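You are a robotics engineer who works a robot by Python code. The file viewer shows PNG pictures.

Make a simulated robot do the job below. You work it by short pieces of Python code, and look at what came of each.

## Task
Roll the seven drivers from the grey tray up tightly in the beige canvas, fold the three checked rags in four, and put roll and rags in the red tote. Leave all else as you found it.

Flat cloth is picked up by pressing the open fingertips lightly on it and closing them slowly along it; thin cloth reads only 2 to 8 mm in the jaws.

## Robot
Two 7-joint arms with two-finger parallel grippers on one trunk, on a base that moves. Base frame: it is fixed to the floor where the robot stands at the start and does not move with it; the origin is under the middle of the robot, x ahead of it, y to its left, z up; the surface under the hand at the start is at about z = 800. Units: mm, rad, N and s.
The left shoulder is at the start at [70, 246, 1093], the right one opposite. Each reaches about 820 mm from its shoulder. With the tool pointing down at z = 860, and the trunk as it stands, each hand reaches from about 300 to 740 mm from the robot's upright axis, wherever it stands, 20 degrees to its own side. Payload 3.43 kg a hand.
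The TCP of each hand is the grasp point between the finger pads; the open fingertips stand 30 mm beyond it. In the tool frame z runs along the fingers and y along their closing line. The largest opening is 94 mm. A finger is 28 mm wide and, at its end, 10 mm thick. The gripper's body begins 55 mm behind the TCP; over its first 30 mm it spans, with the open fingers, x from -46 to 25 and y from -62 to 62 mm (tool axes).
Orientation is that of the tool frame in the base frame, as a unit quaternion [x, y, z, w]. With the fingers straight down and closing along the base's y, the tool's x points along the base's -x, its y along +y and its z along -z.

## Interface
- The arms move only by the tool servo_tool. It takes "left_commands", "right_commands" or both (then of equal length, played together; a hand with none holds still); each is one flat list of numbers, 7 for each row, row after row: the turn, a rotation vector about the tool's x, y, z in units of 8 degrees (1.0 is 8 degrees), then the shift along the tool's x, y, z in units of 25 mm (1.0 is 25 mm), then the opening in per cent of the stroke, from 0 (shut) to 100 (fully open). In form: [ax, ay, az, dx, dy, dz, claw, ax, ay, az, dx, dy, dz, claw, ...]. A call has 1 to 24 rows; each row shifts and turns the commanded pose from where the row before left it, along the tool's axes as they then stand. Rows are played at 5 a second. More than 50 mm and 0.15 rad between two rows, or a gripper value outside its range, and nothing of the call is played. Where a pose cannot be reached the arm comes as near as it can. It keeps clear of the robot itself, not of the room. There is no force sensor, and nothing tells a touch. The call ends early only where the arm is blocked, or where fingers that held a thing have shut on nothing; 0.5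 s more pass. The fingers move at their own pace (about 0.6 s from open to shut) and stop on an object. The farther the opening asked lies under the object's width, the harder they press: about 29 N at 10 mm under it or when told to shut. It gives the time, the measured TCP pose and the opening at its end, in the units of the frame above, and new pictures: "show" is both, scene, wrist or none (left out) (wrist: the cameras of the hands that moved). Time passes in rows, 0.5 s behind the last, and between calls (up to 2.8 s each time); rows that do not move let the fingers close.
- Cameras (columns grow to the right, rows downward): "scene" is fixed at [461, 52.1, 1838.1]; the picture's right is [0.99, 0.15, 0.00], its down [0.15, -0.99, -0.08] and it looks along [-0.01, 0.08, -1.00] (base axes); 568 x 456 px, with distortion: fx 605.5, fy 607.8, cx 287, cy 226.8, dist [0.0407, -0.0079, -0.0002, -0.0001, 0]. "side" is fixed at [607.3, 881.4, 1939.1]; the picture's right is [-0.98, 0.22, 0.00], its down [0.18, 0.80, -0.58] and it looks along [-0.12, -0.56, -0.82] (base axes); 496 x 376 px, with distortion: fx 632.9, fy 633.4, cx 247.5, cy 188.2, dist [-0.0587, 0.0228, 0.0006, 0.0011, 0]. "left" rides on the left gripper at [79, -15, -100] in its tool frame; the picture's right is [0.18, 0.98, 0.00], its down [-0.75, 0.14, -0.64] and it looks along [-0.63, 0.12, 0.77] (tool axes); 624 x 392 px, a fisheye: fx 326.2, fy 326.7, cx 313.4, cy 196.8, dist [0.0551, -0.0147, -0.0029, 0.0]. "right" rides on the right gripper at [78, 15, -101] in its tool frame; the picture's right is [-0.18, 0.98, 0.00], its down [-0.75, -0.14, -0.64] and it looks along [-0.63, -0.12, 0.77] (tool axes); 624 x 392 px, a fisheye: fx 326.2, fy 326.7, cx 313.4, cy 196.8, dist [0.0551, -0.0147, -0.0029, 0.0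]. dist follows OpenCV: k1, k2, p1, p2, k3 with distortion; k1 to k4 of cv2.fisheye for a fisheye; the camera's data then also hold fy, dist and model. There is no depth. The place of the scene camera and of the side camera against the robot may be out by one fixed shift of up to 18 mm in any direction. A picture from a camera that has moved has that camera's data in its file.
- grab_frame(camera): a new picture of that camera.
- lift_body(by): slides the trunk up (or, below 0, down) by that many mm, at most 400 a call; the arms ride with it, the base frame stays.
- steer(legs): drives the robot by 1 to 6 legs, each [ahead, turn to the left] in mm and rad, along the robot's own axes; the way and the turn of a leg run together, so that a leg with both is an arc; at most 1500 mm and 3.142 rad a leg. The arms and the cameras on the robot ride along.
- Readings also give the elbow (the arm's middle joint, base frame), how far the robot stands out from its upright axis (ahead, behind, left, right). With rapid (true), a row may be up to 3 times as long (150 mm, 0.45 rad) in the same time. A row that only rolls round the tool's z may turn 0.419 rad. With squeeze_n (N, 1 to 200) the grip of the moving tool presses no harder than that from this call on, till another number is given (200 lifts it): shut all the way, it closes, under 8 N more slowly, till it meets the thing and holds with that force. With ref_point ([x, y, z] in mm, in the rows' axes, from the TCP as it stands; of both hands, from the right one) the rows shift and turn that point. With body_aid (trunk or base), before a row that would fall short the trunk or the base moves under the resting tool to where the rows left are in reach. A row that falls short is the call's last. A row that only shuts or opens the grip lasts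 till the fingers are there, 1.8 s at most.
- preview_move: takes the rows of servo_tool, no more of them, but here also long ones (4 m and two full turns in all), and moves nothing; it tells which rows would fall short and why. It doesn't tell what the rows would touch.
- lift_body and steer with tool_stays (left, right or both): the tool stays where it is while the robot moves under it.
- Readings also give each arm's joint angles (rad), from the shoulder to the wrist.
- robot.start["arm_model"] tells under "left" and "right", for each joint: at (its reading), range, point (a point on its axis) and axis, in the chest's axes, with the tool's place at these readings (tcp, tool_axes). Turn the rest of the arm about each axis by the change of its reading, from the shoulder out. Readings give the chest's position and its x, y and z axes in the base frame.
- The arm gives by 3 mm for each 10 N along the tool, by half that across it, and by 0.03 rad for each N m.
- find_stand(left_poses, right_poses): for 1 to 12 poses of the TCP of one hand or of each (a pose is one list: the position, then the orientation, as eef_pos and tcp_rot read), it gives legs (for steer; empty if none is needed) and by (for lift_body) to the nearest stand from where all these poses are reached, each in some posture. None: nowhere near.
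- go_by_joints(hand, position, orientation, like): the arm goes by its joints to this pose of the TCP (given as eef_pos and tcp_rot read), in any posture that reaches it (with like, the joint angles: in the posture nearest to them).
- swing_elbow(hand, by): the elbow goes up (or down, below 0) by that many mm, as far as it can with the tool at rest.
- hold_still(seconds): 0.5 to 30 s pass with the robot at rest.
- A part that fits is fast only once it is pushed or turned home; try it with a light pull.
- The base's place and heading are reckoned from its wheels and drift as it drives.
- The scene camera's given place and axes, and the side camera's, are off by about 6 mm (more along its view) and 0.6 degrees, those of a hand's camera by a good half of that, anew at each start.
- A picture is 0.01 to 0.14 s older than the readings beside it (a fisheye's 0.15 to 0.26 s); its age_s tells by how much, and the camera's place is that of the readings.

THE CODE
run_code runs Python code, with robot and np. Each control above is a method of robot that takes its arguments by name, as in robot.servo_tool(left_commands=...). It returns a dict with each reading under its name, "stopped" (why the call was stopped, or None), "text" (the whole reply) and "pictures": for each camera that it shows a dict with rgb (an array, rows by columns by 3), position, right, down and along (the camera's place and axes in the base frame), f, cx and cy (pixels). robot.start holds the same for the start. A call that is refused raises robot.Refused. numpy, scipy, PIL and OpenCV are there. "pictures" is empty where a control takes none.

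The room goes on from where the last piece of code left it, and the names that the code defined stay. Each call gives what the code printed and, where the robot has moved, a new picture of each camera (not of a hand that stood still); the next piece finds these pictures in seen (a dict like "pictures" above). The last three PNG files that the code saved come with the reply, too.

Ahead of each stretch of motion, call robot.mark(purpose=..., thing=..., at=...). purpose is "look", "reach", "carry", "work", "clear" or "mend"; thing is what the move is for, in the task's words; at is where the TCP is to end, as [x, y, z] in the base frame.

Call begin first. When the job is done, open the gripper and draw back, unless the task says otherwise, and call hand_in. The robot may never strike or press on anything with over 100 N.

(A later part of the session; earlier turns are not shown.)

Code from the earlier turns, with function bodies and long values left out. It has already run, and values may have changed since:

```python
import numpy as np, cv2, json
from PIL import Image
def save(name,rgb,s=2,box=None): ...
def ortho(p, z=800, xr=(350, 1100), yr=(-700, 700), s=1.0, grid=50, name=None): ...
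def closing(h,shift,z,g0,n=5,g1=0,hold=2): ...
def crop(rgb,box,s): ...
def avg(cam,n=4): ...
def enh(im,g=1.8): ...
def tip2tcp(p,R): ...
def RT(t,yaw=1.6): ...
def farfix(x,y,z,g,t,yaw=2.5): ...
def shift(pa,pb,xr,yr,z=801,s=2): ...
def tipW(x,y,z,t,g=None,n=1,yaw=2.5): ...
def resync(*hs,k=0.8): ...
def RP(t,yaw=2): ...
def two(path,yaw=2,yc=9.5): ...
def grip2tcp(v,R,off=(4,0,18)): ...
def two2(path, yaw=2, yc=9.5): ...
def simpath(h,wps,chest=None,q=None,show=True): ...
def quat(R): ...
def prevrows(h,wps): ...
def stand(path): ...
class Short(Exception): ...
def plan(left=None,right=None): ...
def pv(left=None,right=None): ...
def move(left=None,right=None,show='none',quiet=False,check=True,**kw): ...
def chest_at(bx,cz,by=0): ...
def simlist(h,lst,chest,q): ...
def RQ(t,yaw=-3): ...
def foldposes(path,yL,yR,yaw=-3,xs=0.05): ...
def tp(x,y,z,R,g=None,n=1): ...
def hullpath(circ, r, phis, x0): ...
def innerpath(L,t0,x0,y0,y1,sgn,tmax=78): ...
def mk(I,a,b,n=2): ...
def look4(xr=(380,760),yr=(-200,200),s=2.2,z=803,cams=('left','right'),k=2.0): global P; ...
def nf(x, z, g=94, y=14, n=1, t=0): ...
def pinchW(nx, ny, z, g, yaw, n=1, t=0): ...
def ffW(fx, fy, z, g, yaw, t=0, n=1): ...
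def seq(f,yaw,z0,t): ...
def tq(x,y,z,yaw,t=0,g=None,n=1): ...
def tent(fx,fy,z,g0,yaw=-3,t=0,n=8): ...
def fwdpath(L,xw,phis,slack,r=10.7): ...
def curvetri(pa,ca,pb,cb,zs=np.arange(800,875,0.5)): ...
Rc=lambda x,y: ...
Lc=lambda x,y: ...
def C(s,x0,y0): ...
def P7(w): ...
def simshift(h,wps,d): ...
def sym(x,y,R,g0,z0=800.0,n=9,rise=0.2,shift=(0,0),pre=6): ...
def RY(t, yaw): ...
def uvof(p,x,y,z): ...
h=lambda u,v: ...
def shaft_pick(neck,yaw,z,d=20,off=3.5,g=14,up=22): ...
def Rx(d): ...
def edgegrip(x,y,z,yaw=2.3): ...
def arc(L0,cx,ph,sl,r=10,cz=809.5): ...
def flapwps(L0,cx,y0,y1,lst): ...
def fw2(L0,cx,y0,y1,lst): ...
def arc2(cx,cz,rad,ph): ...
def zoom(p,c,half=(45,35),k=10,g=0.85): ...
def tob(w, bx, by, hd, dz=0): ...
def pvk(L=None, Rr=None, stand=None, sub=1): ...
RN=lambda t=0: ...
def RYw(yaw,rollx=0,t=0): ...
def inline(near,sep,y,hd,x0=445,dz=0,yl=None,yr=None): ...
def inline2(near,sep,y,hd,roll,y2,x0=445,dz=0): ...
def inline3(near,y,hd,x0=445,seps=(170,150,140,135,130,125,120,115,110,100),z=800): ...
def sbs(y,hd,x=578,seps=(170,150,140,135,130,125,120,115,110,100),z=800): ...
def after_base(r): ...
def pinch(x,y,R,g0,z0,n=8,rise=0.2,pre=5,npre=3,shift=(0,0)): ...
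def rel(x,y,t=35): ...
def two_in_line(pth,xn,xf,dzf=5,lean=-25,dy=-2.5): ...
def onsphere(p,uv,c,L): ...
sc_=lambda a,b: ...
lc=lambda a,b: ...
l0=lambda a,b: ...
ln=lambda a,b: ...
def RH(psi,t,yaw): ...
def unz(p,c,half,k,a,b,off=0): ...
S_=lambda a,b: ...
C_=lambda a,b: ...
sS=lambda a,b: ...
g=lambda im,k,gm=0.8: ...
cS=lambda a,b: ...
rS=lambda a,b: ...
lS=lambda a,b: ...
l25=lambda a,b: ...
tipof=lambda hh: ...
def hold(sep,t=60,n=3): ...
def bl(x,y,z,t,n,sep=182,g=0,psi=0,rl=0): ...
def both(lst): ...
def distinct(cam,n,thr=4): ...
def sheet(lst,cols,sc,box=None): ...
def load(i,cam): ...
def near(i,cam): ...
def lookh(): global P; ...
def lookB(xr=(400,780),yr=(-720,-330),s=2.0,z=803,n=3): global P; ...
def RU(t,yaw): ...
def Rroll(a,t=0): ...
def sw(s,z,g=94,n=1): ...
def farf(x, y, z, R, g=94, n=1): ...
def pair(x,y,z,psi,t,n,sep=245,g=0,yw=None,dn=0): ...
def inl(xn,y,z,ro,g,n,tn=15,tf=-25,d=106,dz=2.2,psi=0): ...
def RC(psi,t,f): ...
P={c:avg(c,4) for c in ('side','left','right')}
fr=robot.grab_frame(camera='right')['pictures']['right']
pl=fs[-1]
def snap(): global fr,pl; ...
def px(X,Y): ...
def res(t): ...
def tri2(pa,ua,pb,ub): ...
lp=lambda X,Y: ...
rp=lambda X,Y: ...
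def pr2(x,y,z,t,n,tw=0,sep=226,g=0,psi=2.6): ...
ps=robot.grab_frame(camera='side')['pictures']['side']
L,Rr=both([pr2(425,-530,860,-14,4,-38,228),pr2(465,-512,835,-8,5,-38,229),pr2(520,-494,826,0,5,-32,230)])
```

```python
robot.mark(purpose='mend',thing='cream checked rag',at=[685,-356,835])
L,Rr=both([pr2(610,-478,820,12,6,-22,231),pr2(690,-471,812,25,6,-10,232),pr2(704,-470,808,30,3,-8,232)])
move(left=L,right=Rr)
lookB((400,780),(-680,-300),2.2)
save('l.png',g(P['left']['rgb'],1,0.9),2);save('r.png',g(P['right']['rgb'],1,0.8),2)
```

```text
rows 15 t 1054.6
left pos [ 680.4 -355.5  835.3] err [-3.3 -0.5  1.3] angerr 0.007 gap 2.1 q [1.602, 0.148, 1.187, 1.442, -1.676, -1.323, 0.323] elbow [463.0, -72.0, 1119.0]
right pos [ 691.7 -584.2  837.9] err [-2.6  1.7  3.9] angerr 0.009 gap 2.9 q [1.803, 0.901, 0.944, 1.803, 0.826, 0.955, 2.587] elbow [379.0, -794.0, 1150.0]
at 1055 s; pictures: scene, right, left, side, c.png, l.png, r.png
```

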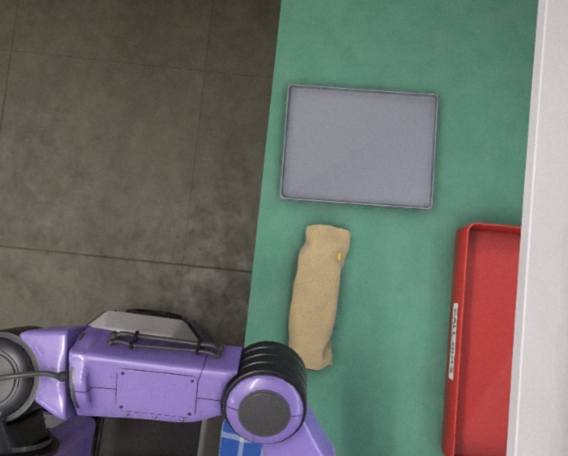

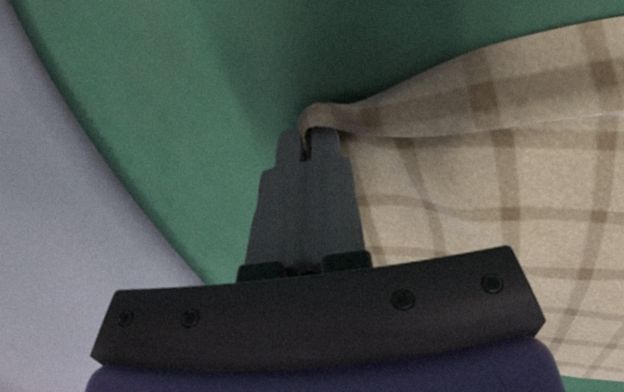

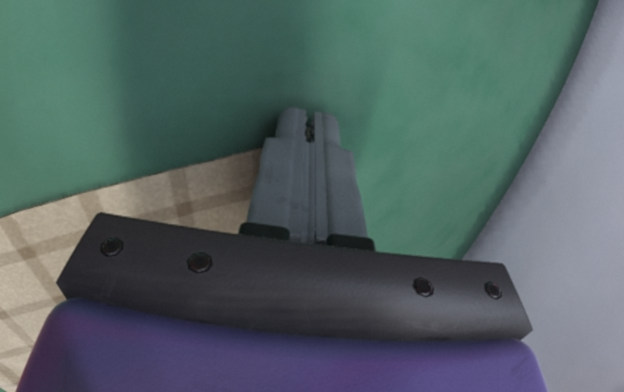

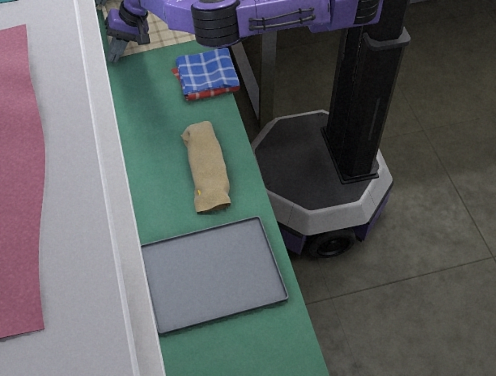

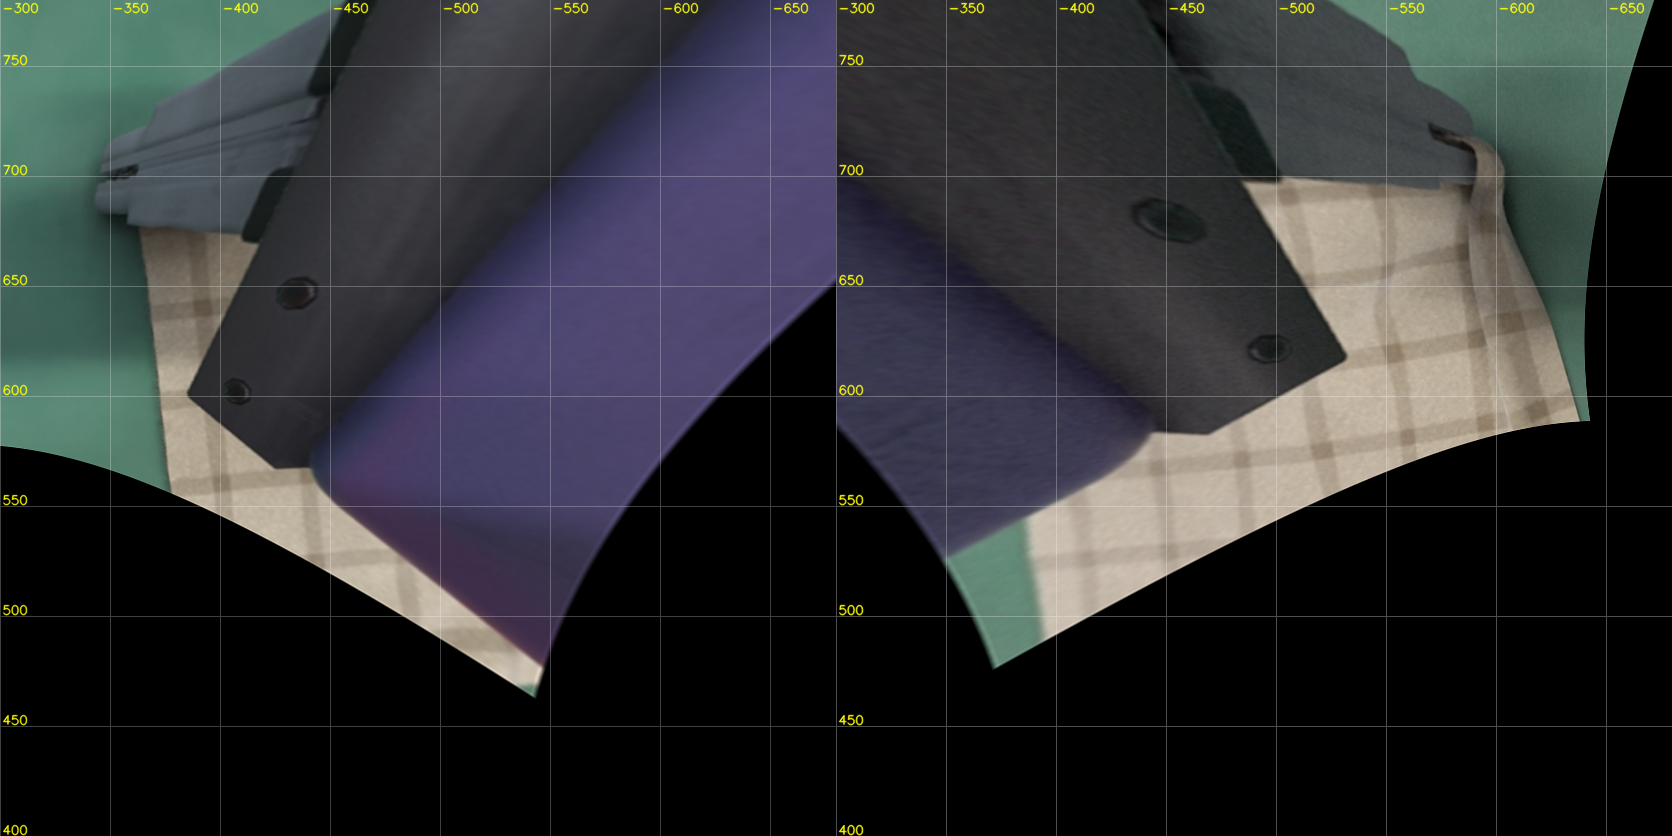

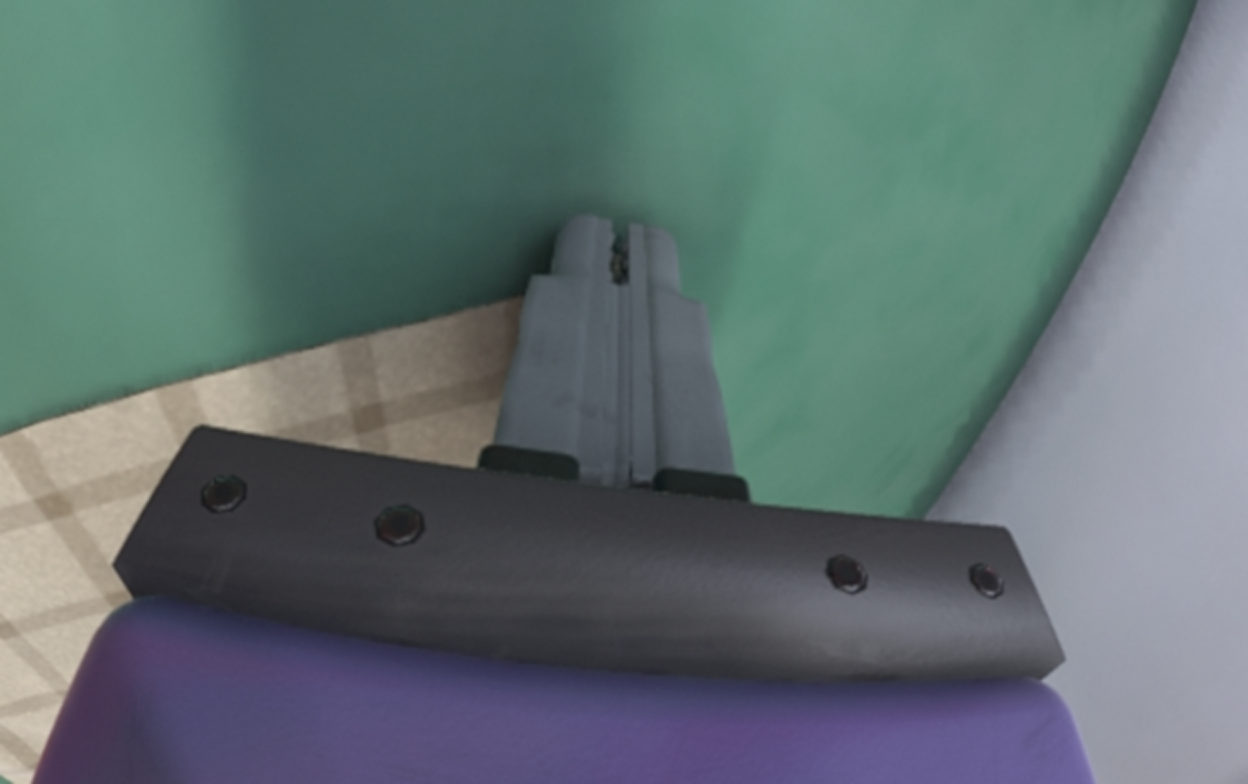

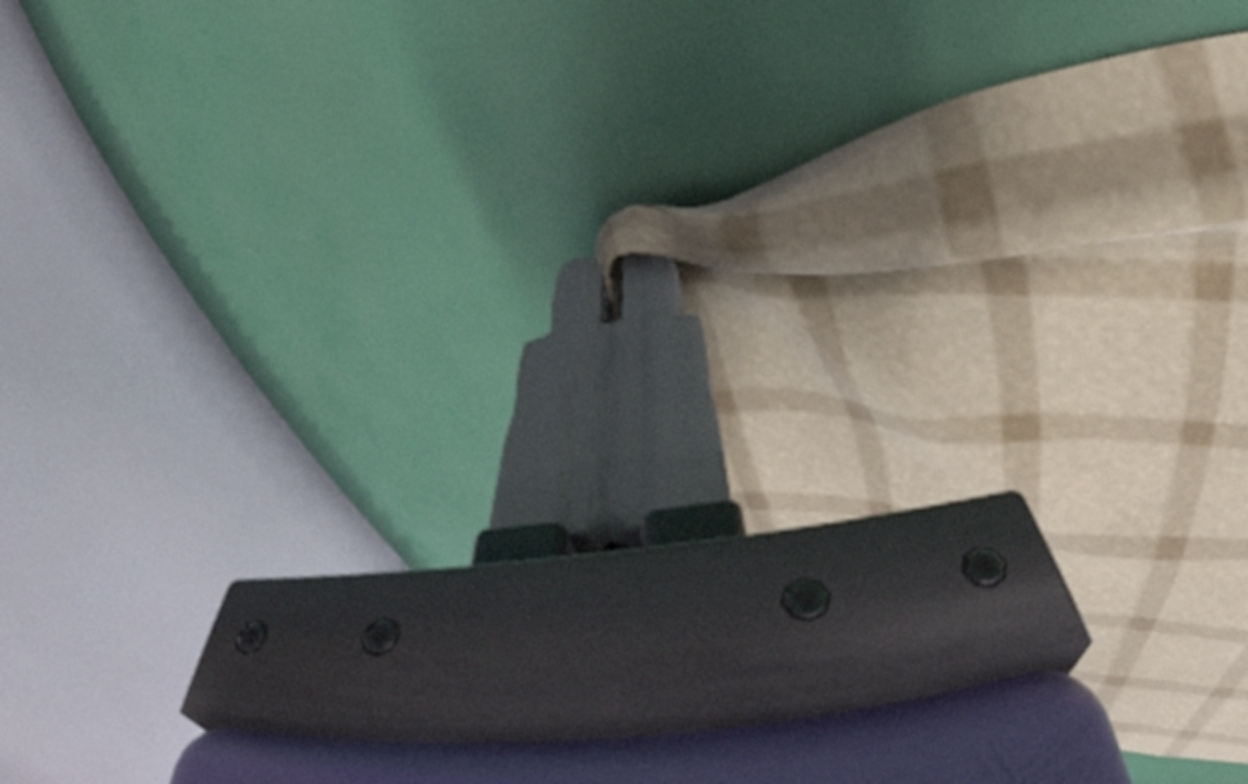

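```python
resync('left','right',k=0.5)
robot.mark(purpose='clear',thing='cream checked rag',at=[735,-356,845])
RLa=lambda t:Rroll(93,t);RRa=lambda t,a=-95:Rroll(a,t)
L=[tp(702,-356,811,RLa(28),12,2),tp(718,-357,812.5,RLa(24),26,3),tp(745,-357,813,RLa(20),36,4),tp(752,-357,822,RLa(18),42,3)]
Rr=[tp(712,-588,812,RRa(28),14,2),tp(730,-598,812.5,RRa(24),28,3),tp(762,-610,812.5,RRa(20),36,4),tp(782,-618,816,RRa(18),42,3)]
move(left=L,right=Rr,quiet=True)
robot.mark(purpose='reach',thing='cream checked rag',at=[600,-386,888])
L=[tp(720,-362,855,RT(14,4),48,3),tp(600,-386,858,RT(0,7.5),50,7)]
Rr=[tp(755,-622,855,RU(14,2),48,3),tp(632,-629,858,RU(0,7.5),50,7)]
move(left=L,right=Rr);resync('left','right',k=1)
lookB((430,800),(-700,-330),2.3,n=4)
```

```text
rows 10 t 1060.4
left pos [ 599.7 -386.   887.8] err [-0.3  0.  -0.2] angerr 0.003 gap 49.1 q [1.648, 0.113, 1.361, 1.384, -0.96, -1.662, 0.302] elbow [463.0, -84.0, 1135.0]
right pos [ 632.8 -630.   886.5] err [ 0.8 -1.  -1.5] angerr 0.006 gap 49.1 q [2.0, 0.932, 0.899, 1.7, 1.368, 1.463, 1.681] elbow [364.0, -800.0, 1182.0]
at 1060 s; pictures: scene, right, left, side, c.png
```

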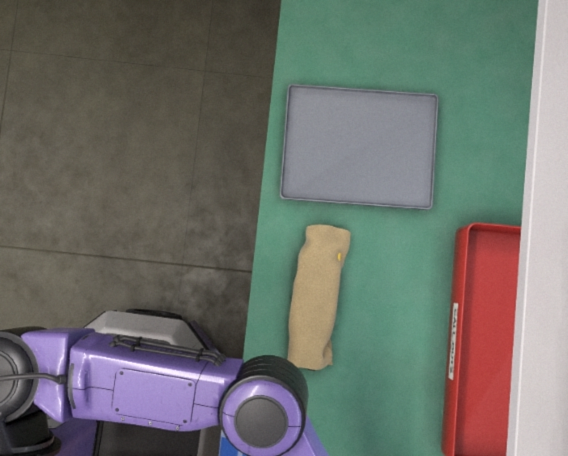

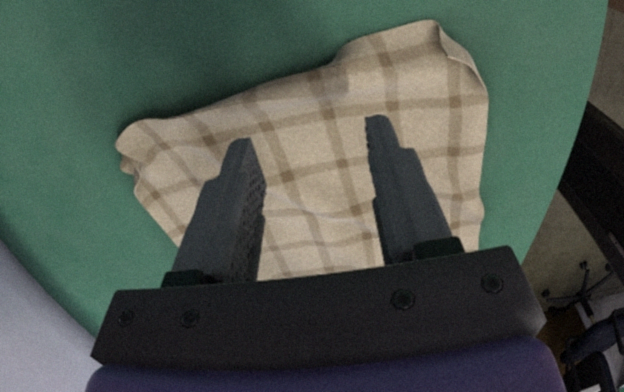

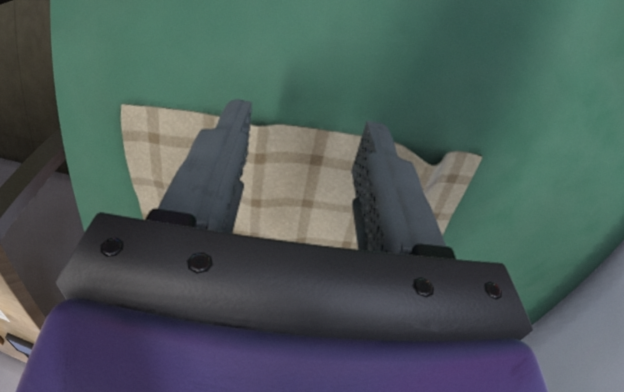

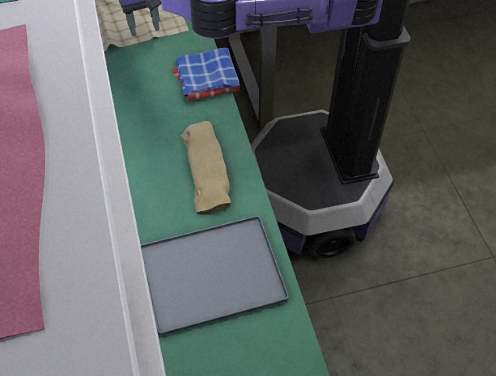

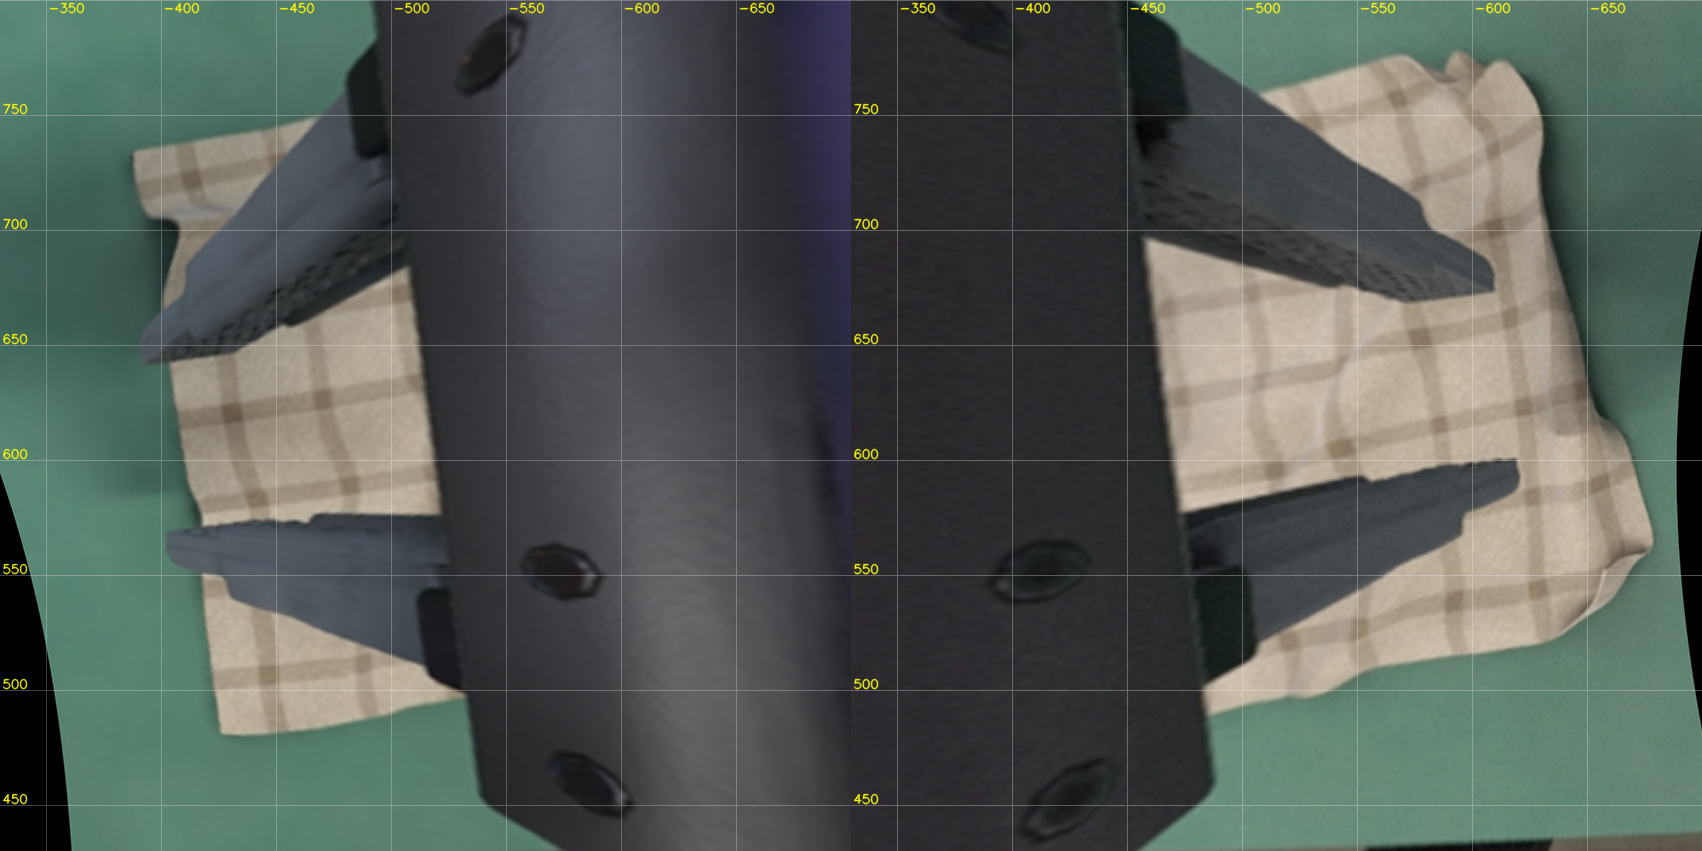

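```python
P['right']=avg('right',10);P['left']=avg('left',5)
save('r.png',g(P['right']['rgb'],1,0.9),4.5,(100,0,500,220))
save('l.png',P['left']['rgb'],4.5,(100,80,500,260))
Image.fromarray(g(ortho(P['right'],803,(500,800),(-700,-530),4,grid=20),1,0.9)).save('c.png')
```

```text
at 1060 s; pictures: r.png, l.png, c.png
```

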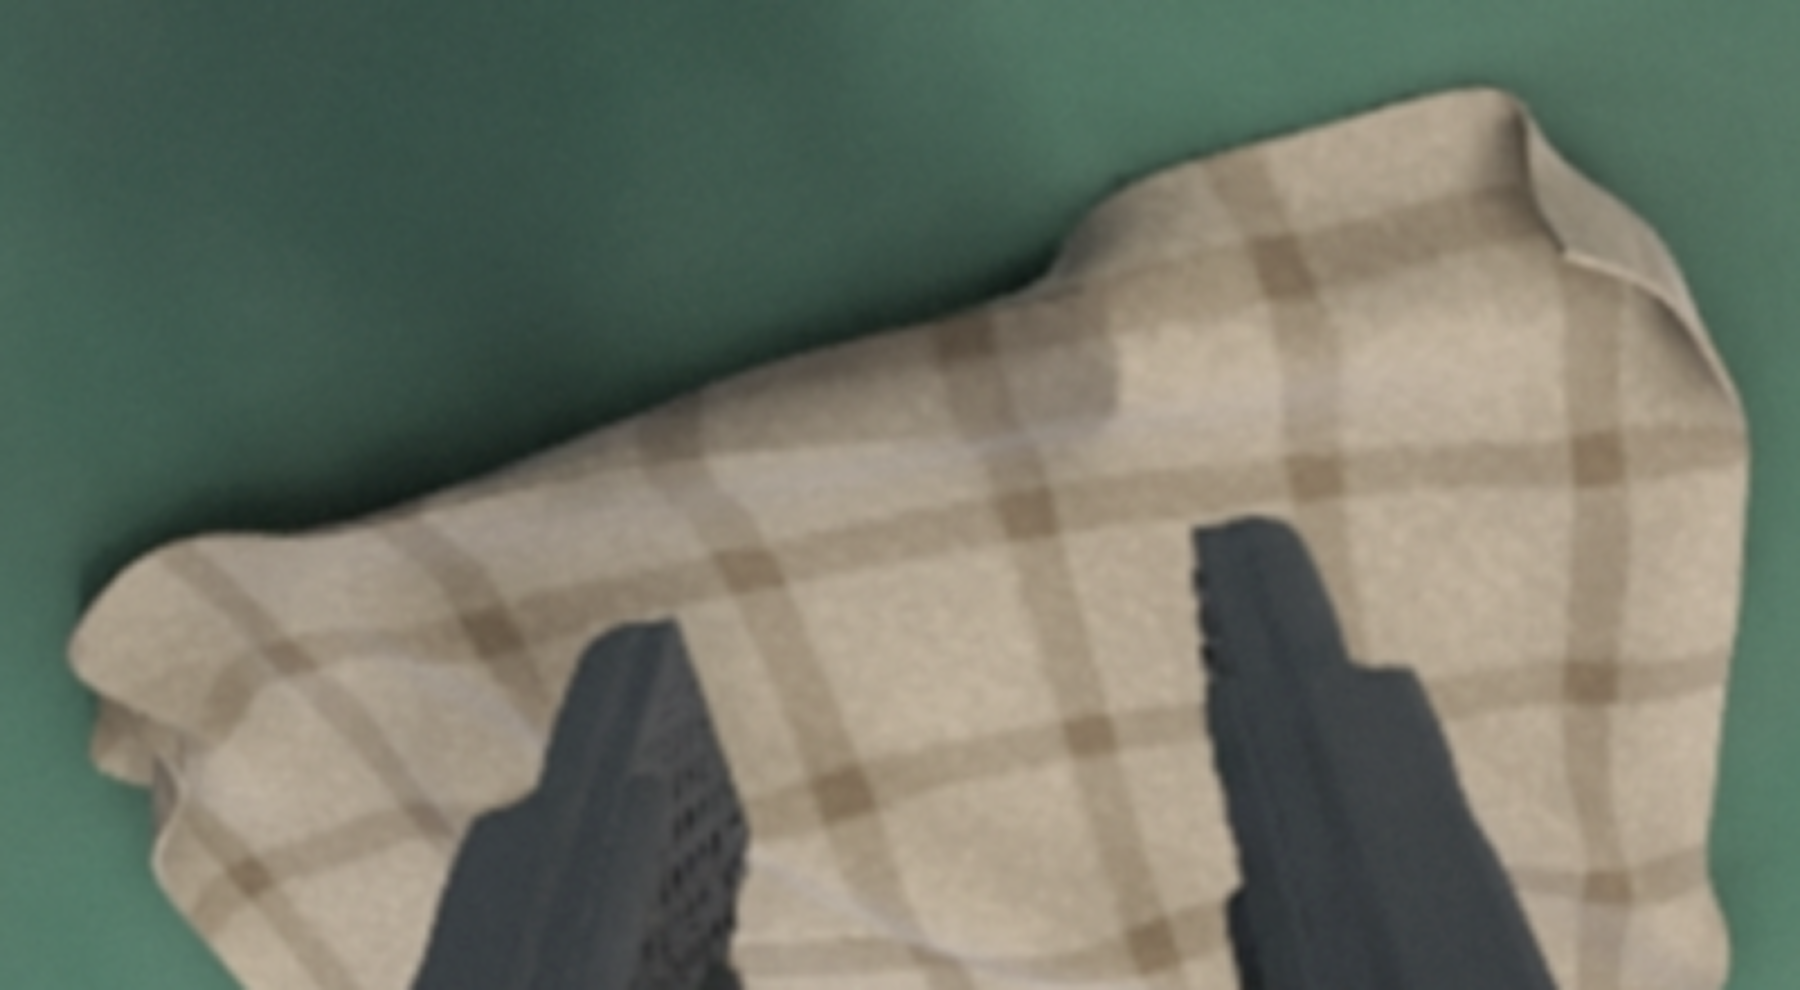

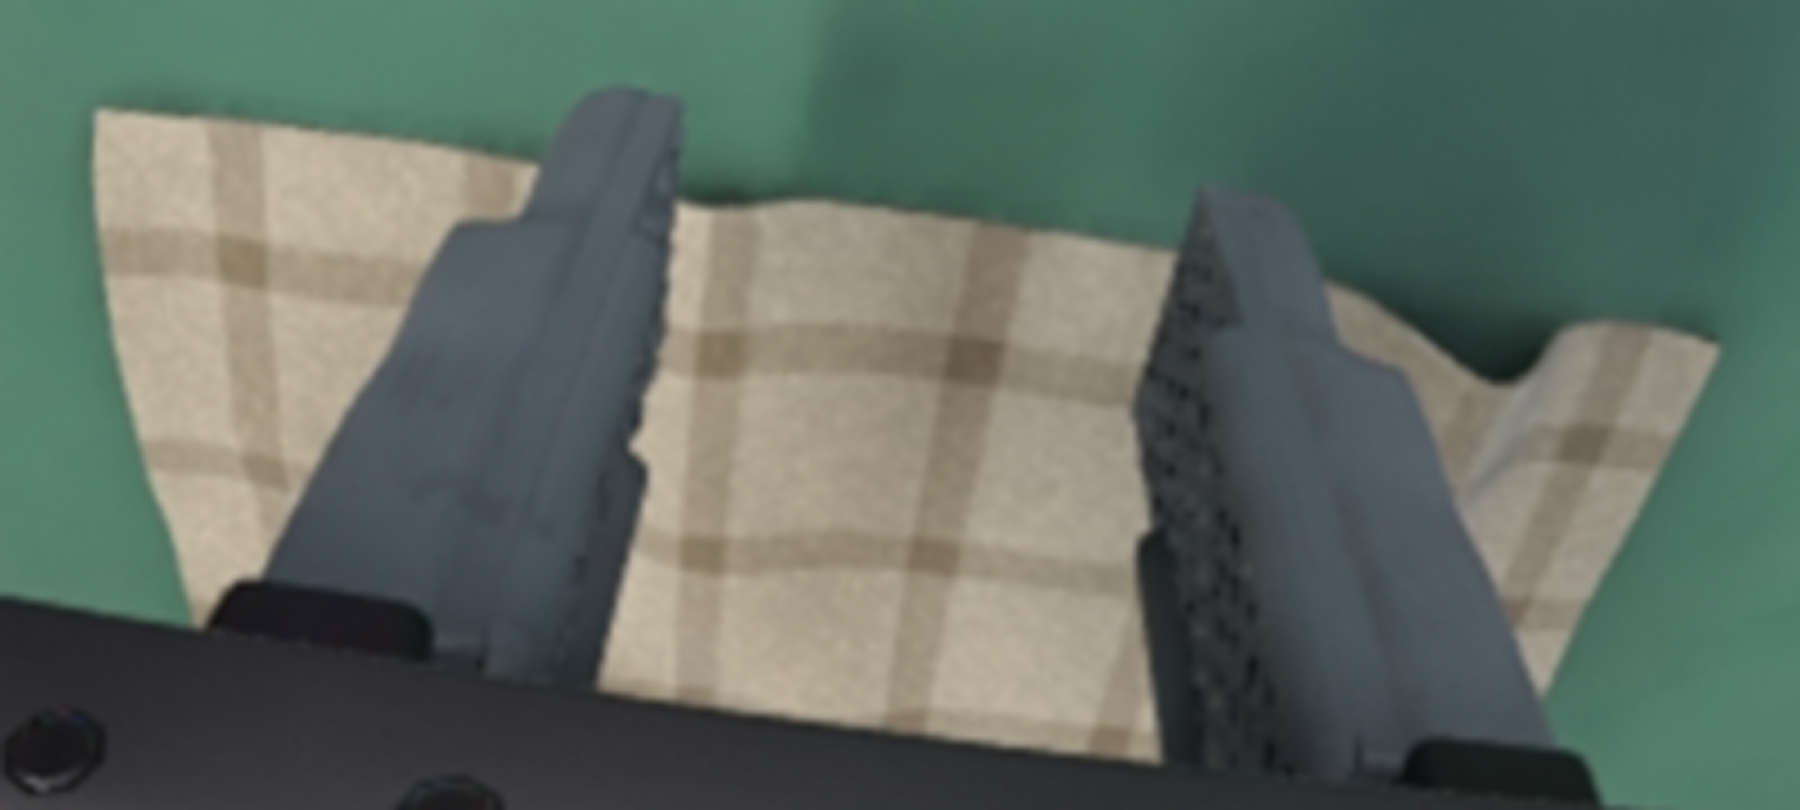

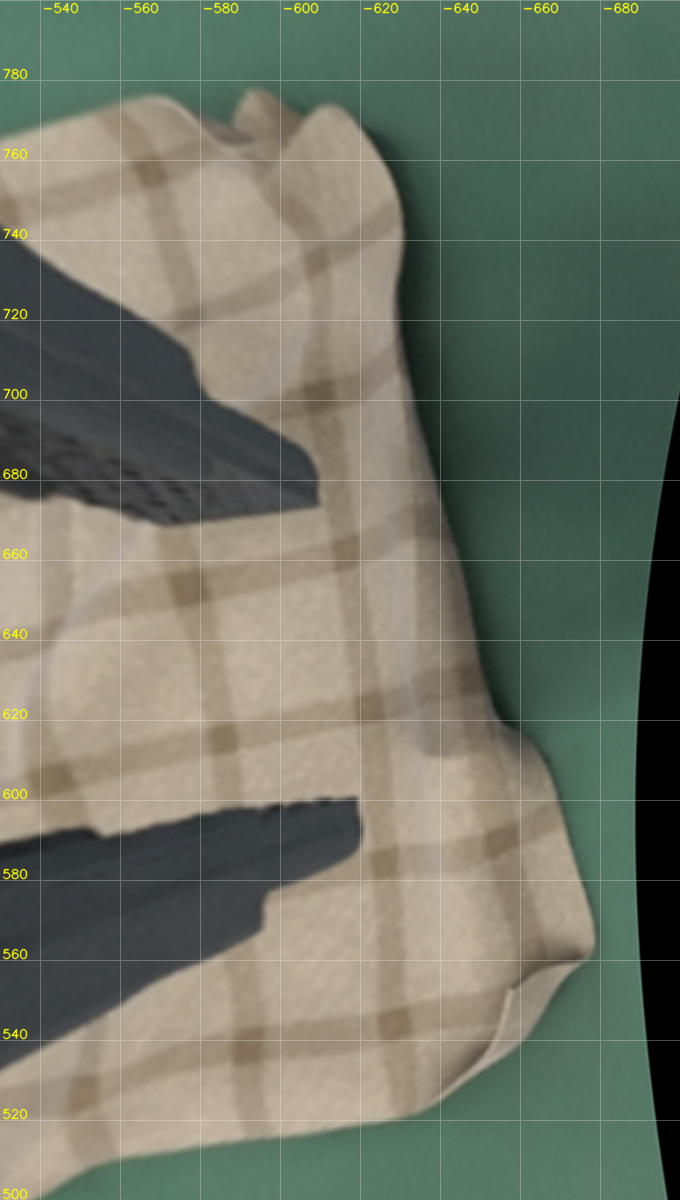

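```python
RCl=RT(0,10)
robot.mark(purpose='reach',thing='cream checked rag',at=[621,-421,830])
L=[tp(620,-416,825,RCl,50,3)]+pinch(621,-421,RCl,50,799.3,n=9,rise=0.2,pre=6,npre=2)
try: move(left=L)
except Short as e: print(e)
print(tipof('left'))
P['left']=avg('left',3);save('l.png',P['left']['rgb'],3,(40,30,580,260))
```

```text
rows 18 t 1065.7
left pos [ 622.3 -421.   831.5] err [1.3 0.  0.8] angerr 0.006 gap 2.4 q [1.513, -0.072, 1.33, 1.079, -1.033, -1.592, 0.218] elbow [459.0, -138.0, 1098.0]
[ 622.26156713 -421.04604749  801.50005996]
at 1066 s; pictures: scene, left, side, l.png
```

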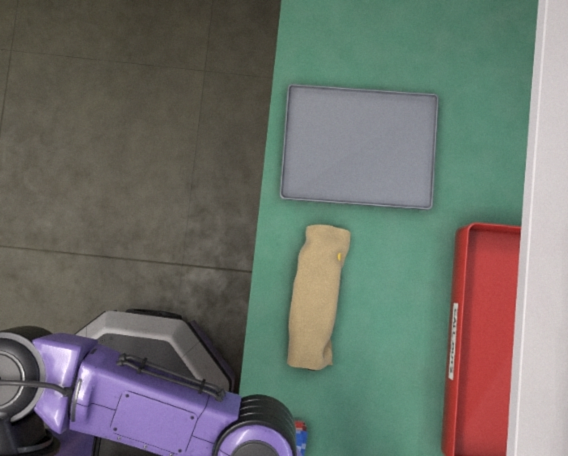

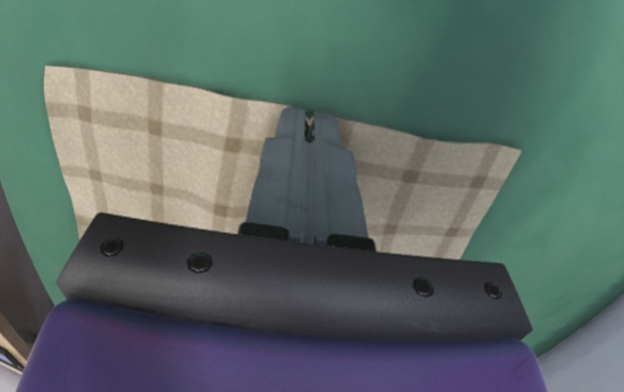

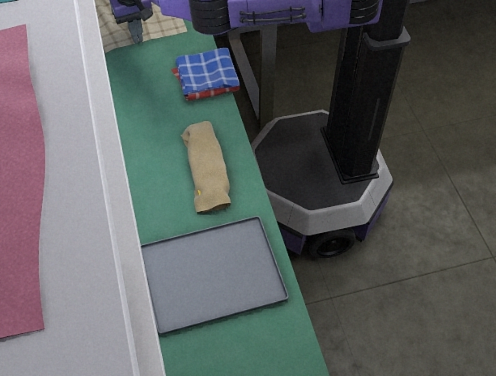

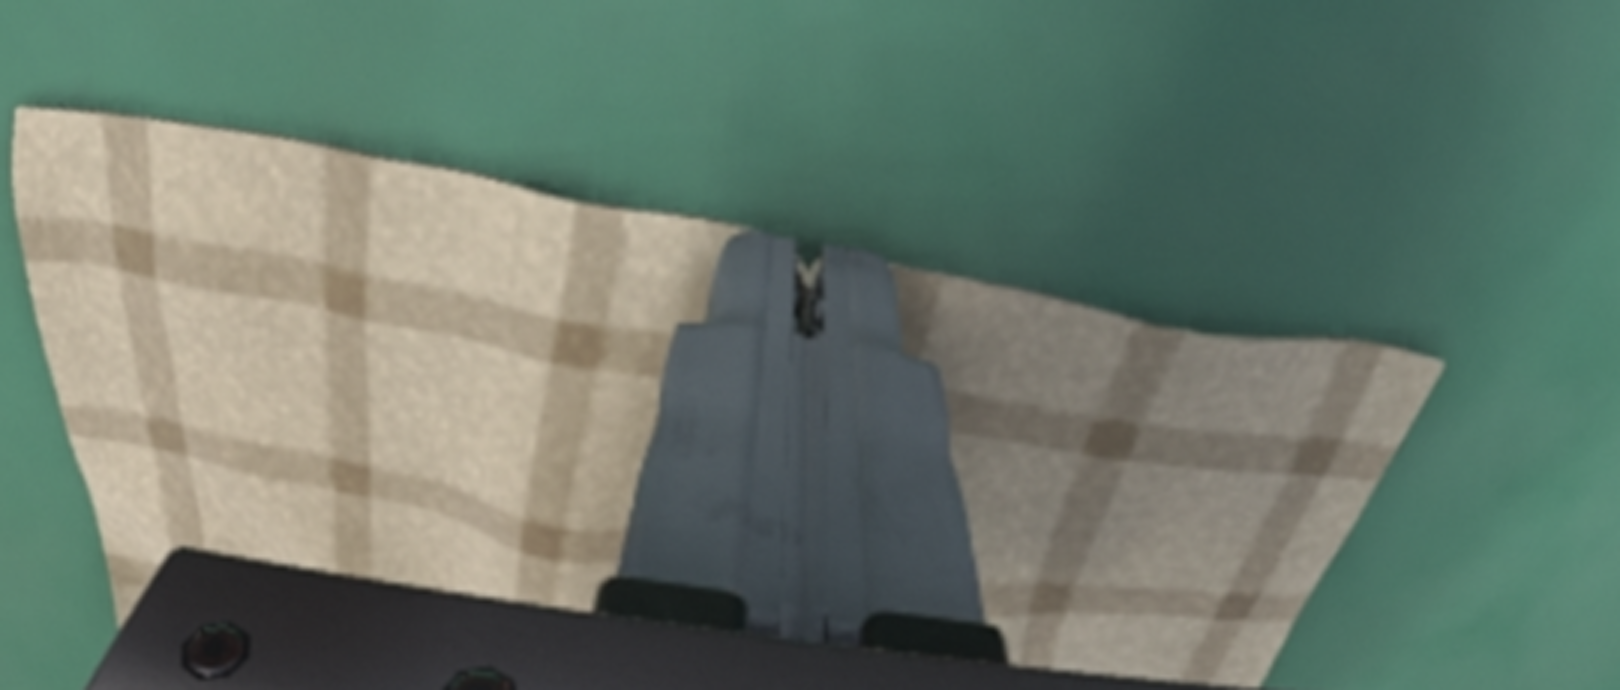

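```python
robot.mark(purpose='work',thing='cream checked rag',at=[612,-358,835])
move(left=[tp(620,-415,804.5,RCl,0,2),tp(612,-358,805,RT(0,8),0,8)],right=[tp(658,-592,850,RU(0,10),50,10)]);resync('right',k=1)
lookB((430,800),(-680,-310),2.3,n=4)
save('r.png',g(P['right']['rgb'],1,0.9),3.5,(60,0,560,240))
```

```text
rows 10 t 1068.5
left pos [ 611.9 -358.6  834.5] err [-0.1 -0.6 -0.5] angerr 0.006 gap 2.4 q [1.559, 0.161, 1.312, 1.363, -1.063, -1.567, 0.218] elbow [463.0, -70.0, 1109.0]
right pos [ 658.1 -592.2  880.6] err [ 0.1 -0.2  0.6] angerr 0.005 gap 49.1 q [1.927, 0.785, 0.948, 1.585, 1.415, 1.44, 1.672] elbow [395.0, -769.0, 1181.0]
at 1068 s; pictures: scene, right, left, side, c.png, r.png
```

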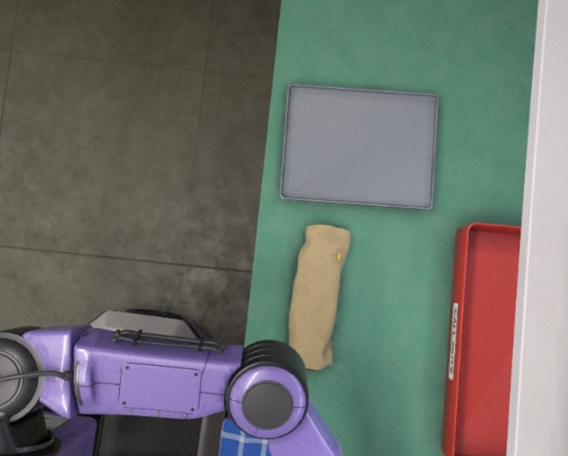

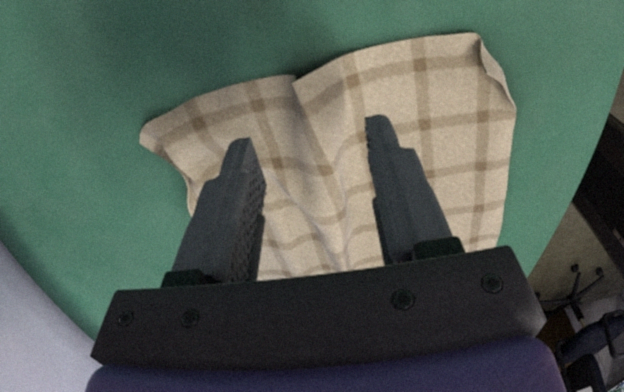

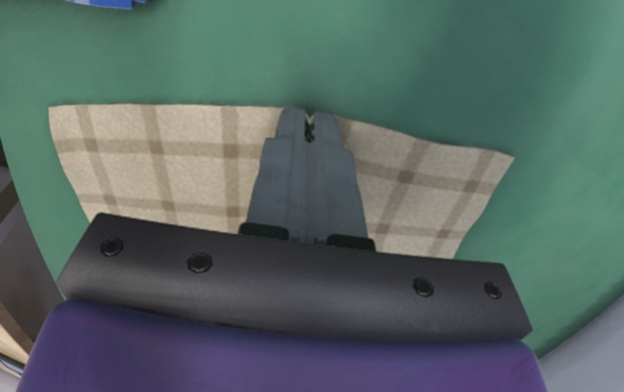

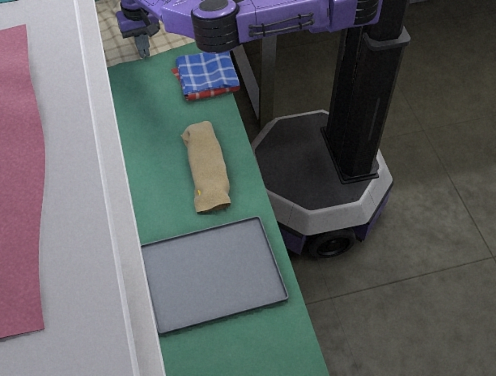

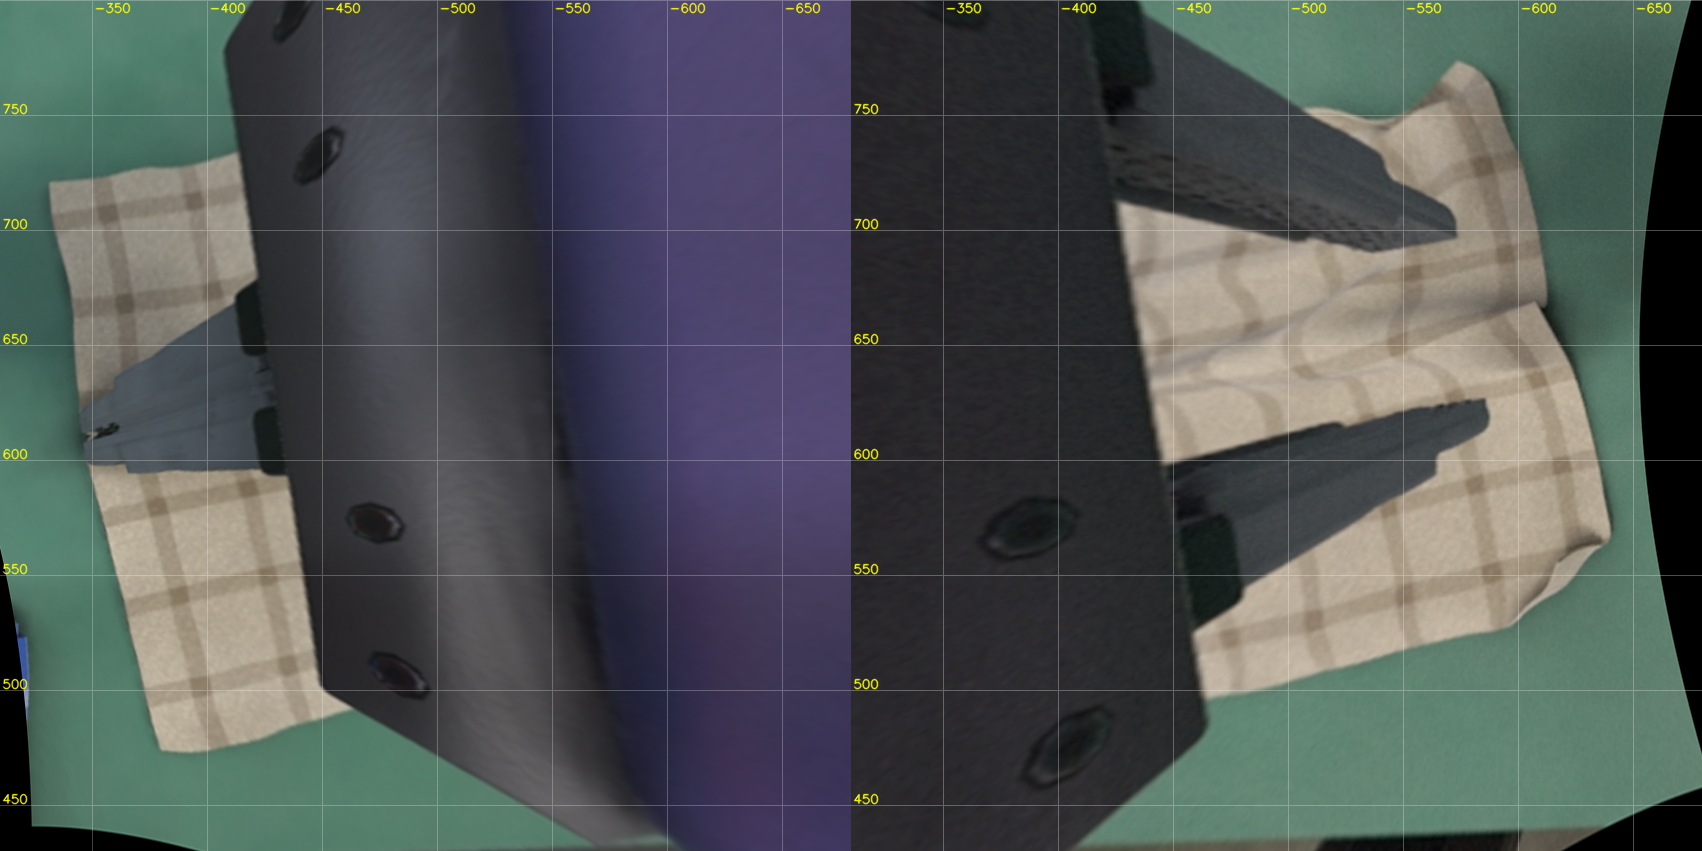

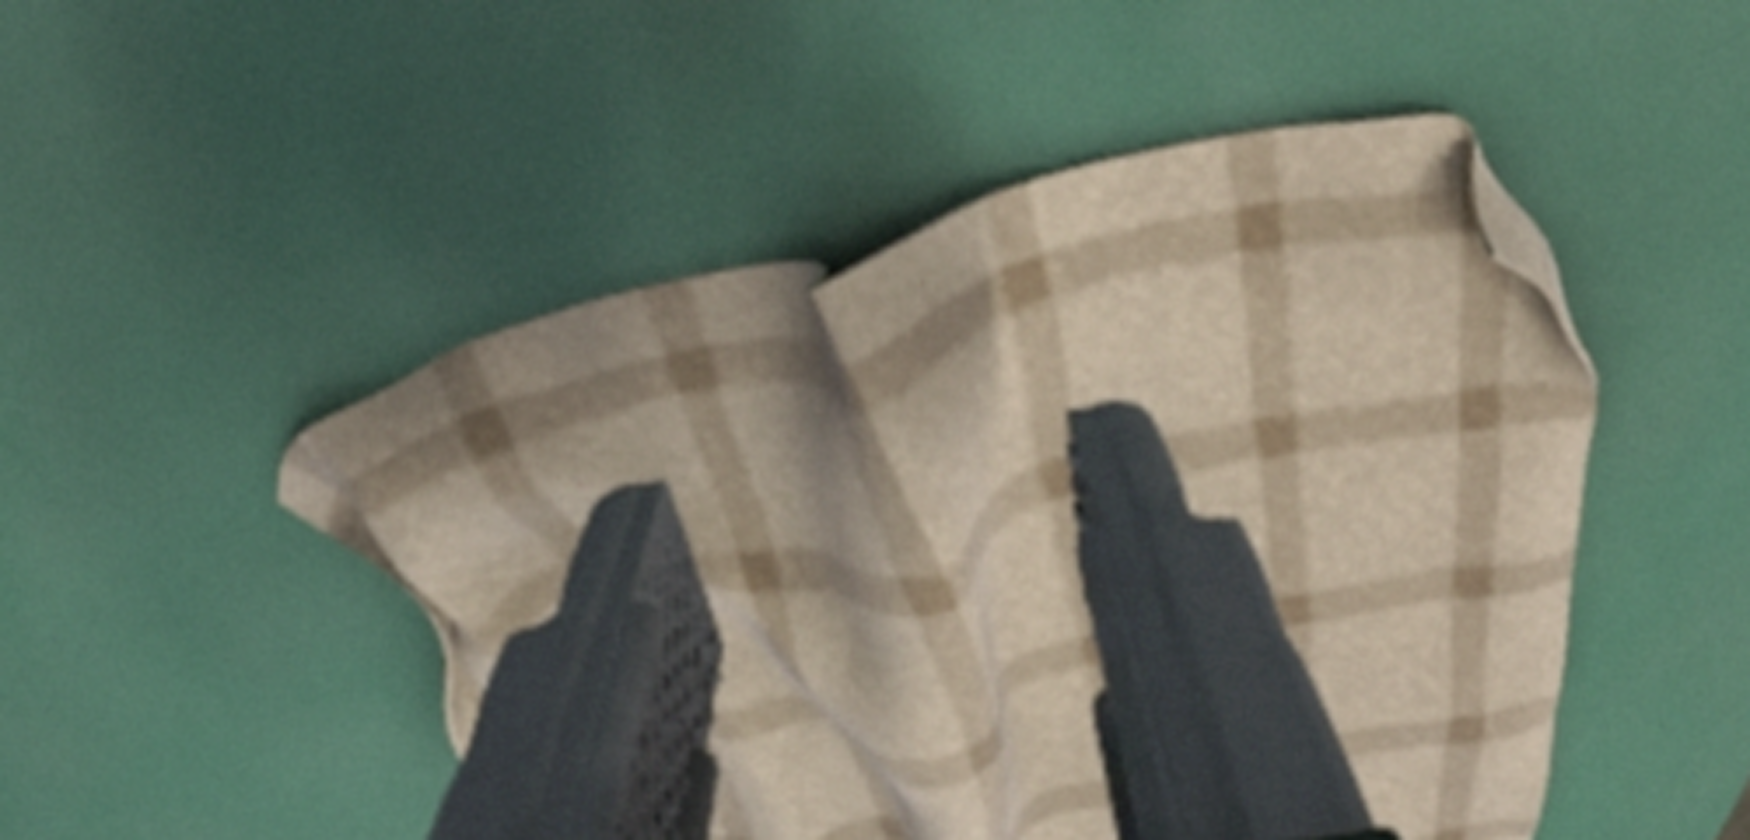

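```python
RCr=RU(0,12)
robot.mark(purpose='reach',thing='cream checked rag',at=[662,-602,830])
Rr=[tp(662,-602,826,RCr,46,3)]+pinch(662.5,-602,RCr,46,799.2,n=9,rise=0.22,pre=6,npre=3)
try: move(right=Rr)
except Short as e: print(e)
print(tipof('right'),np.linalg.norm(tipof('right')-tipof('left')))
P['right']=avg('right',4);save('r.png',g(P['right']['rgb'],1,0.85),3,(40,10,600,260))
```

```text
rows 19 t 1073.8
right pos [ 662.1 -601.4  831.3] err [-0.4  0.6  0.5] angerr 0.004 gap 2.7 q [1.817, 0.775, 0.941, 1.527, 1.412, 1.33, 1.649] elbow [403.0, -767.0, 1158.0]
[ 662.17552728 -601.3067016   801.30024015] 249.05201357151236
at 1074 s; pictures: scene, right, side, r.png
```

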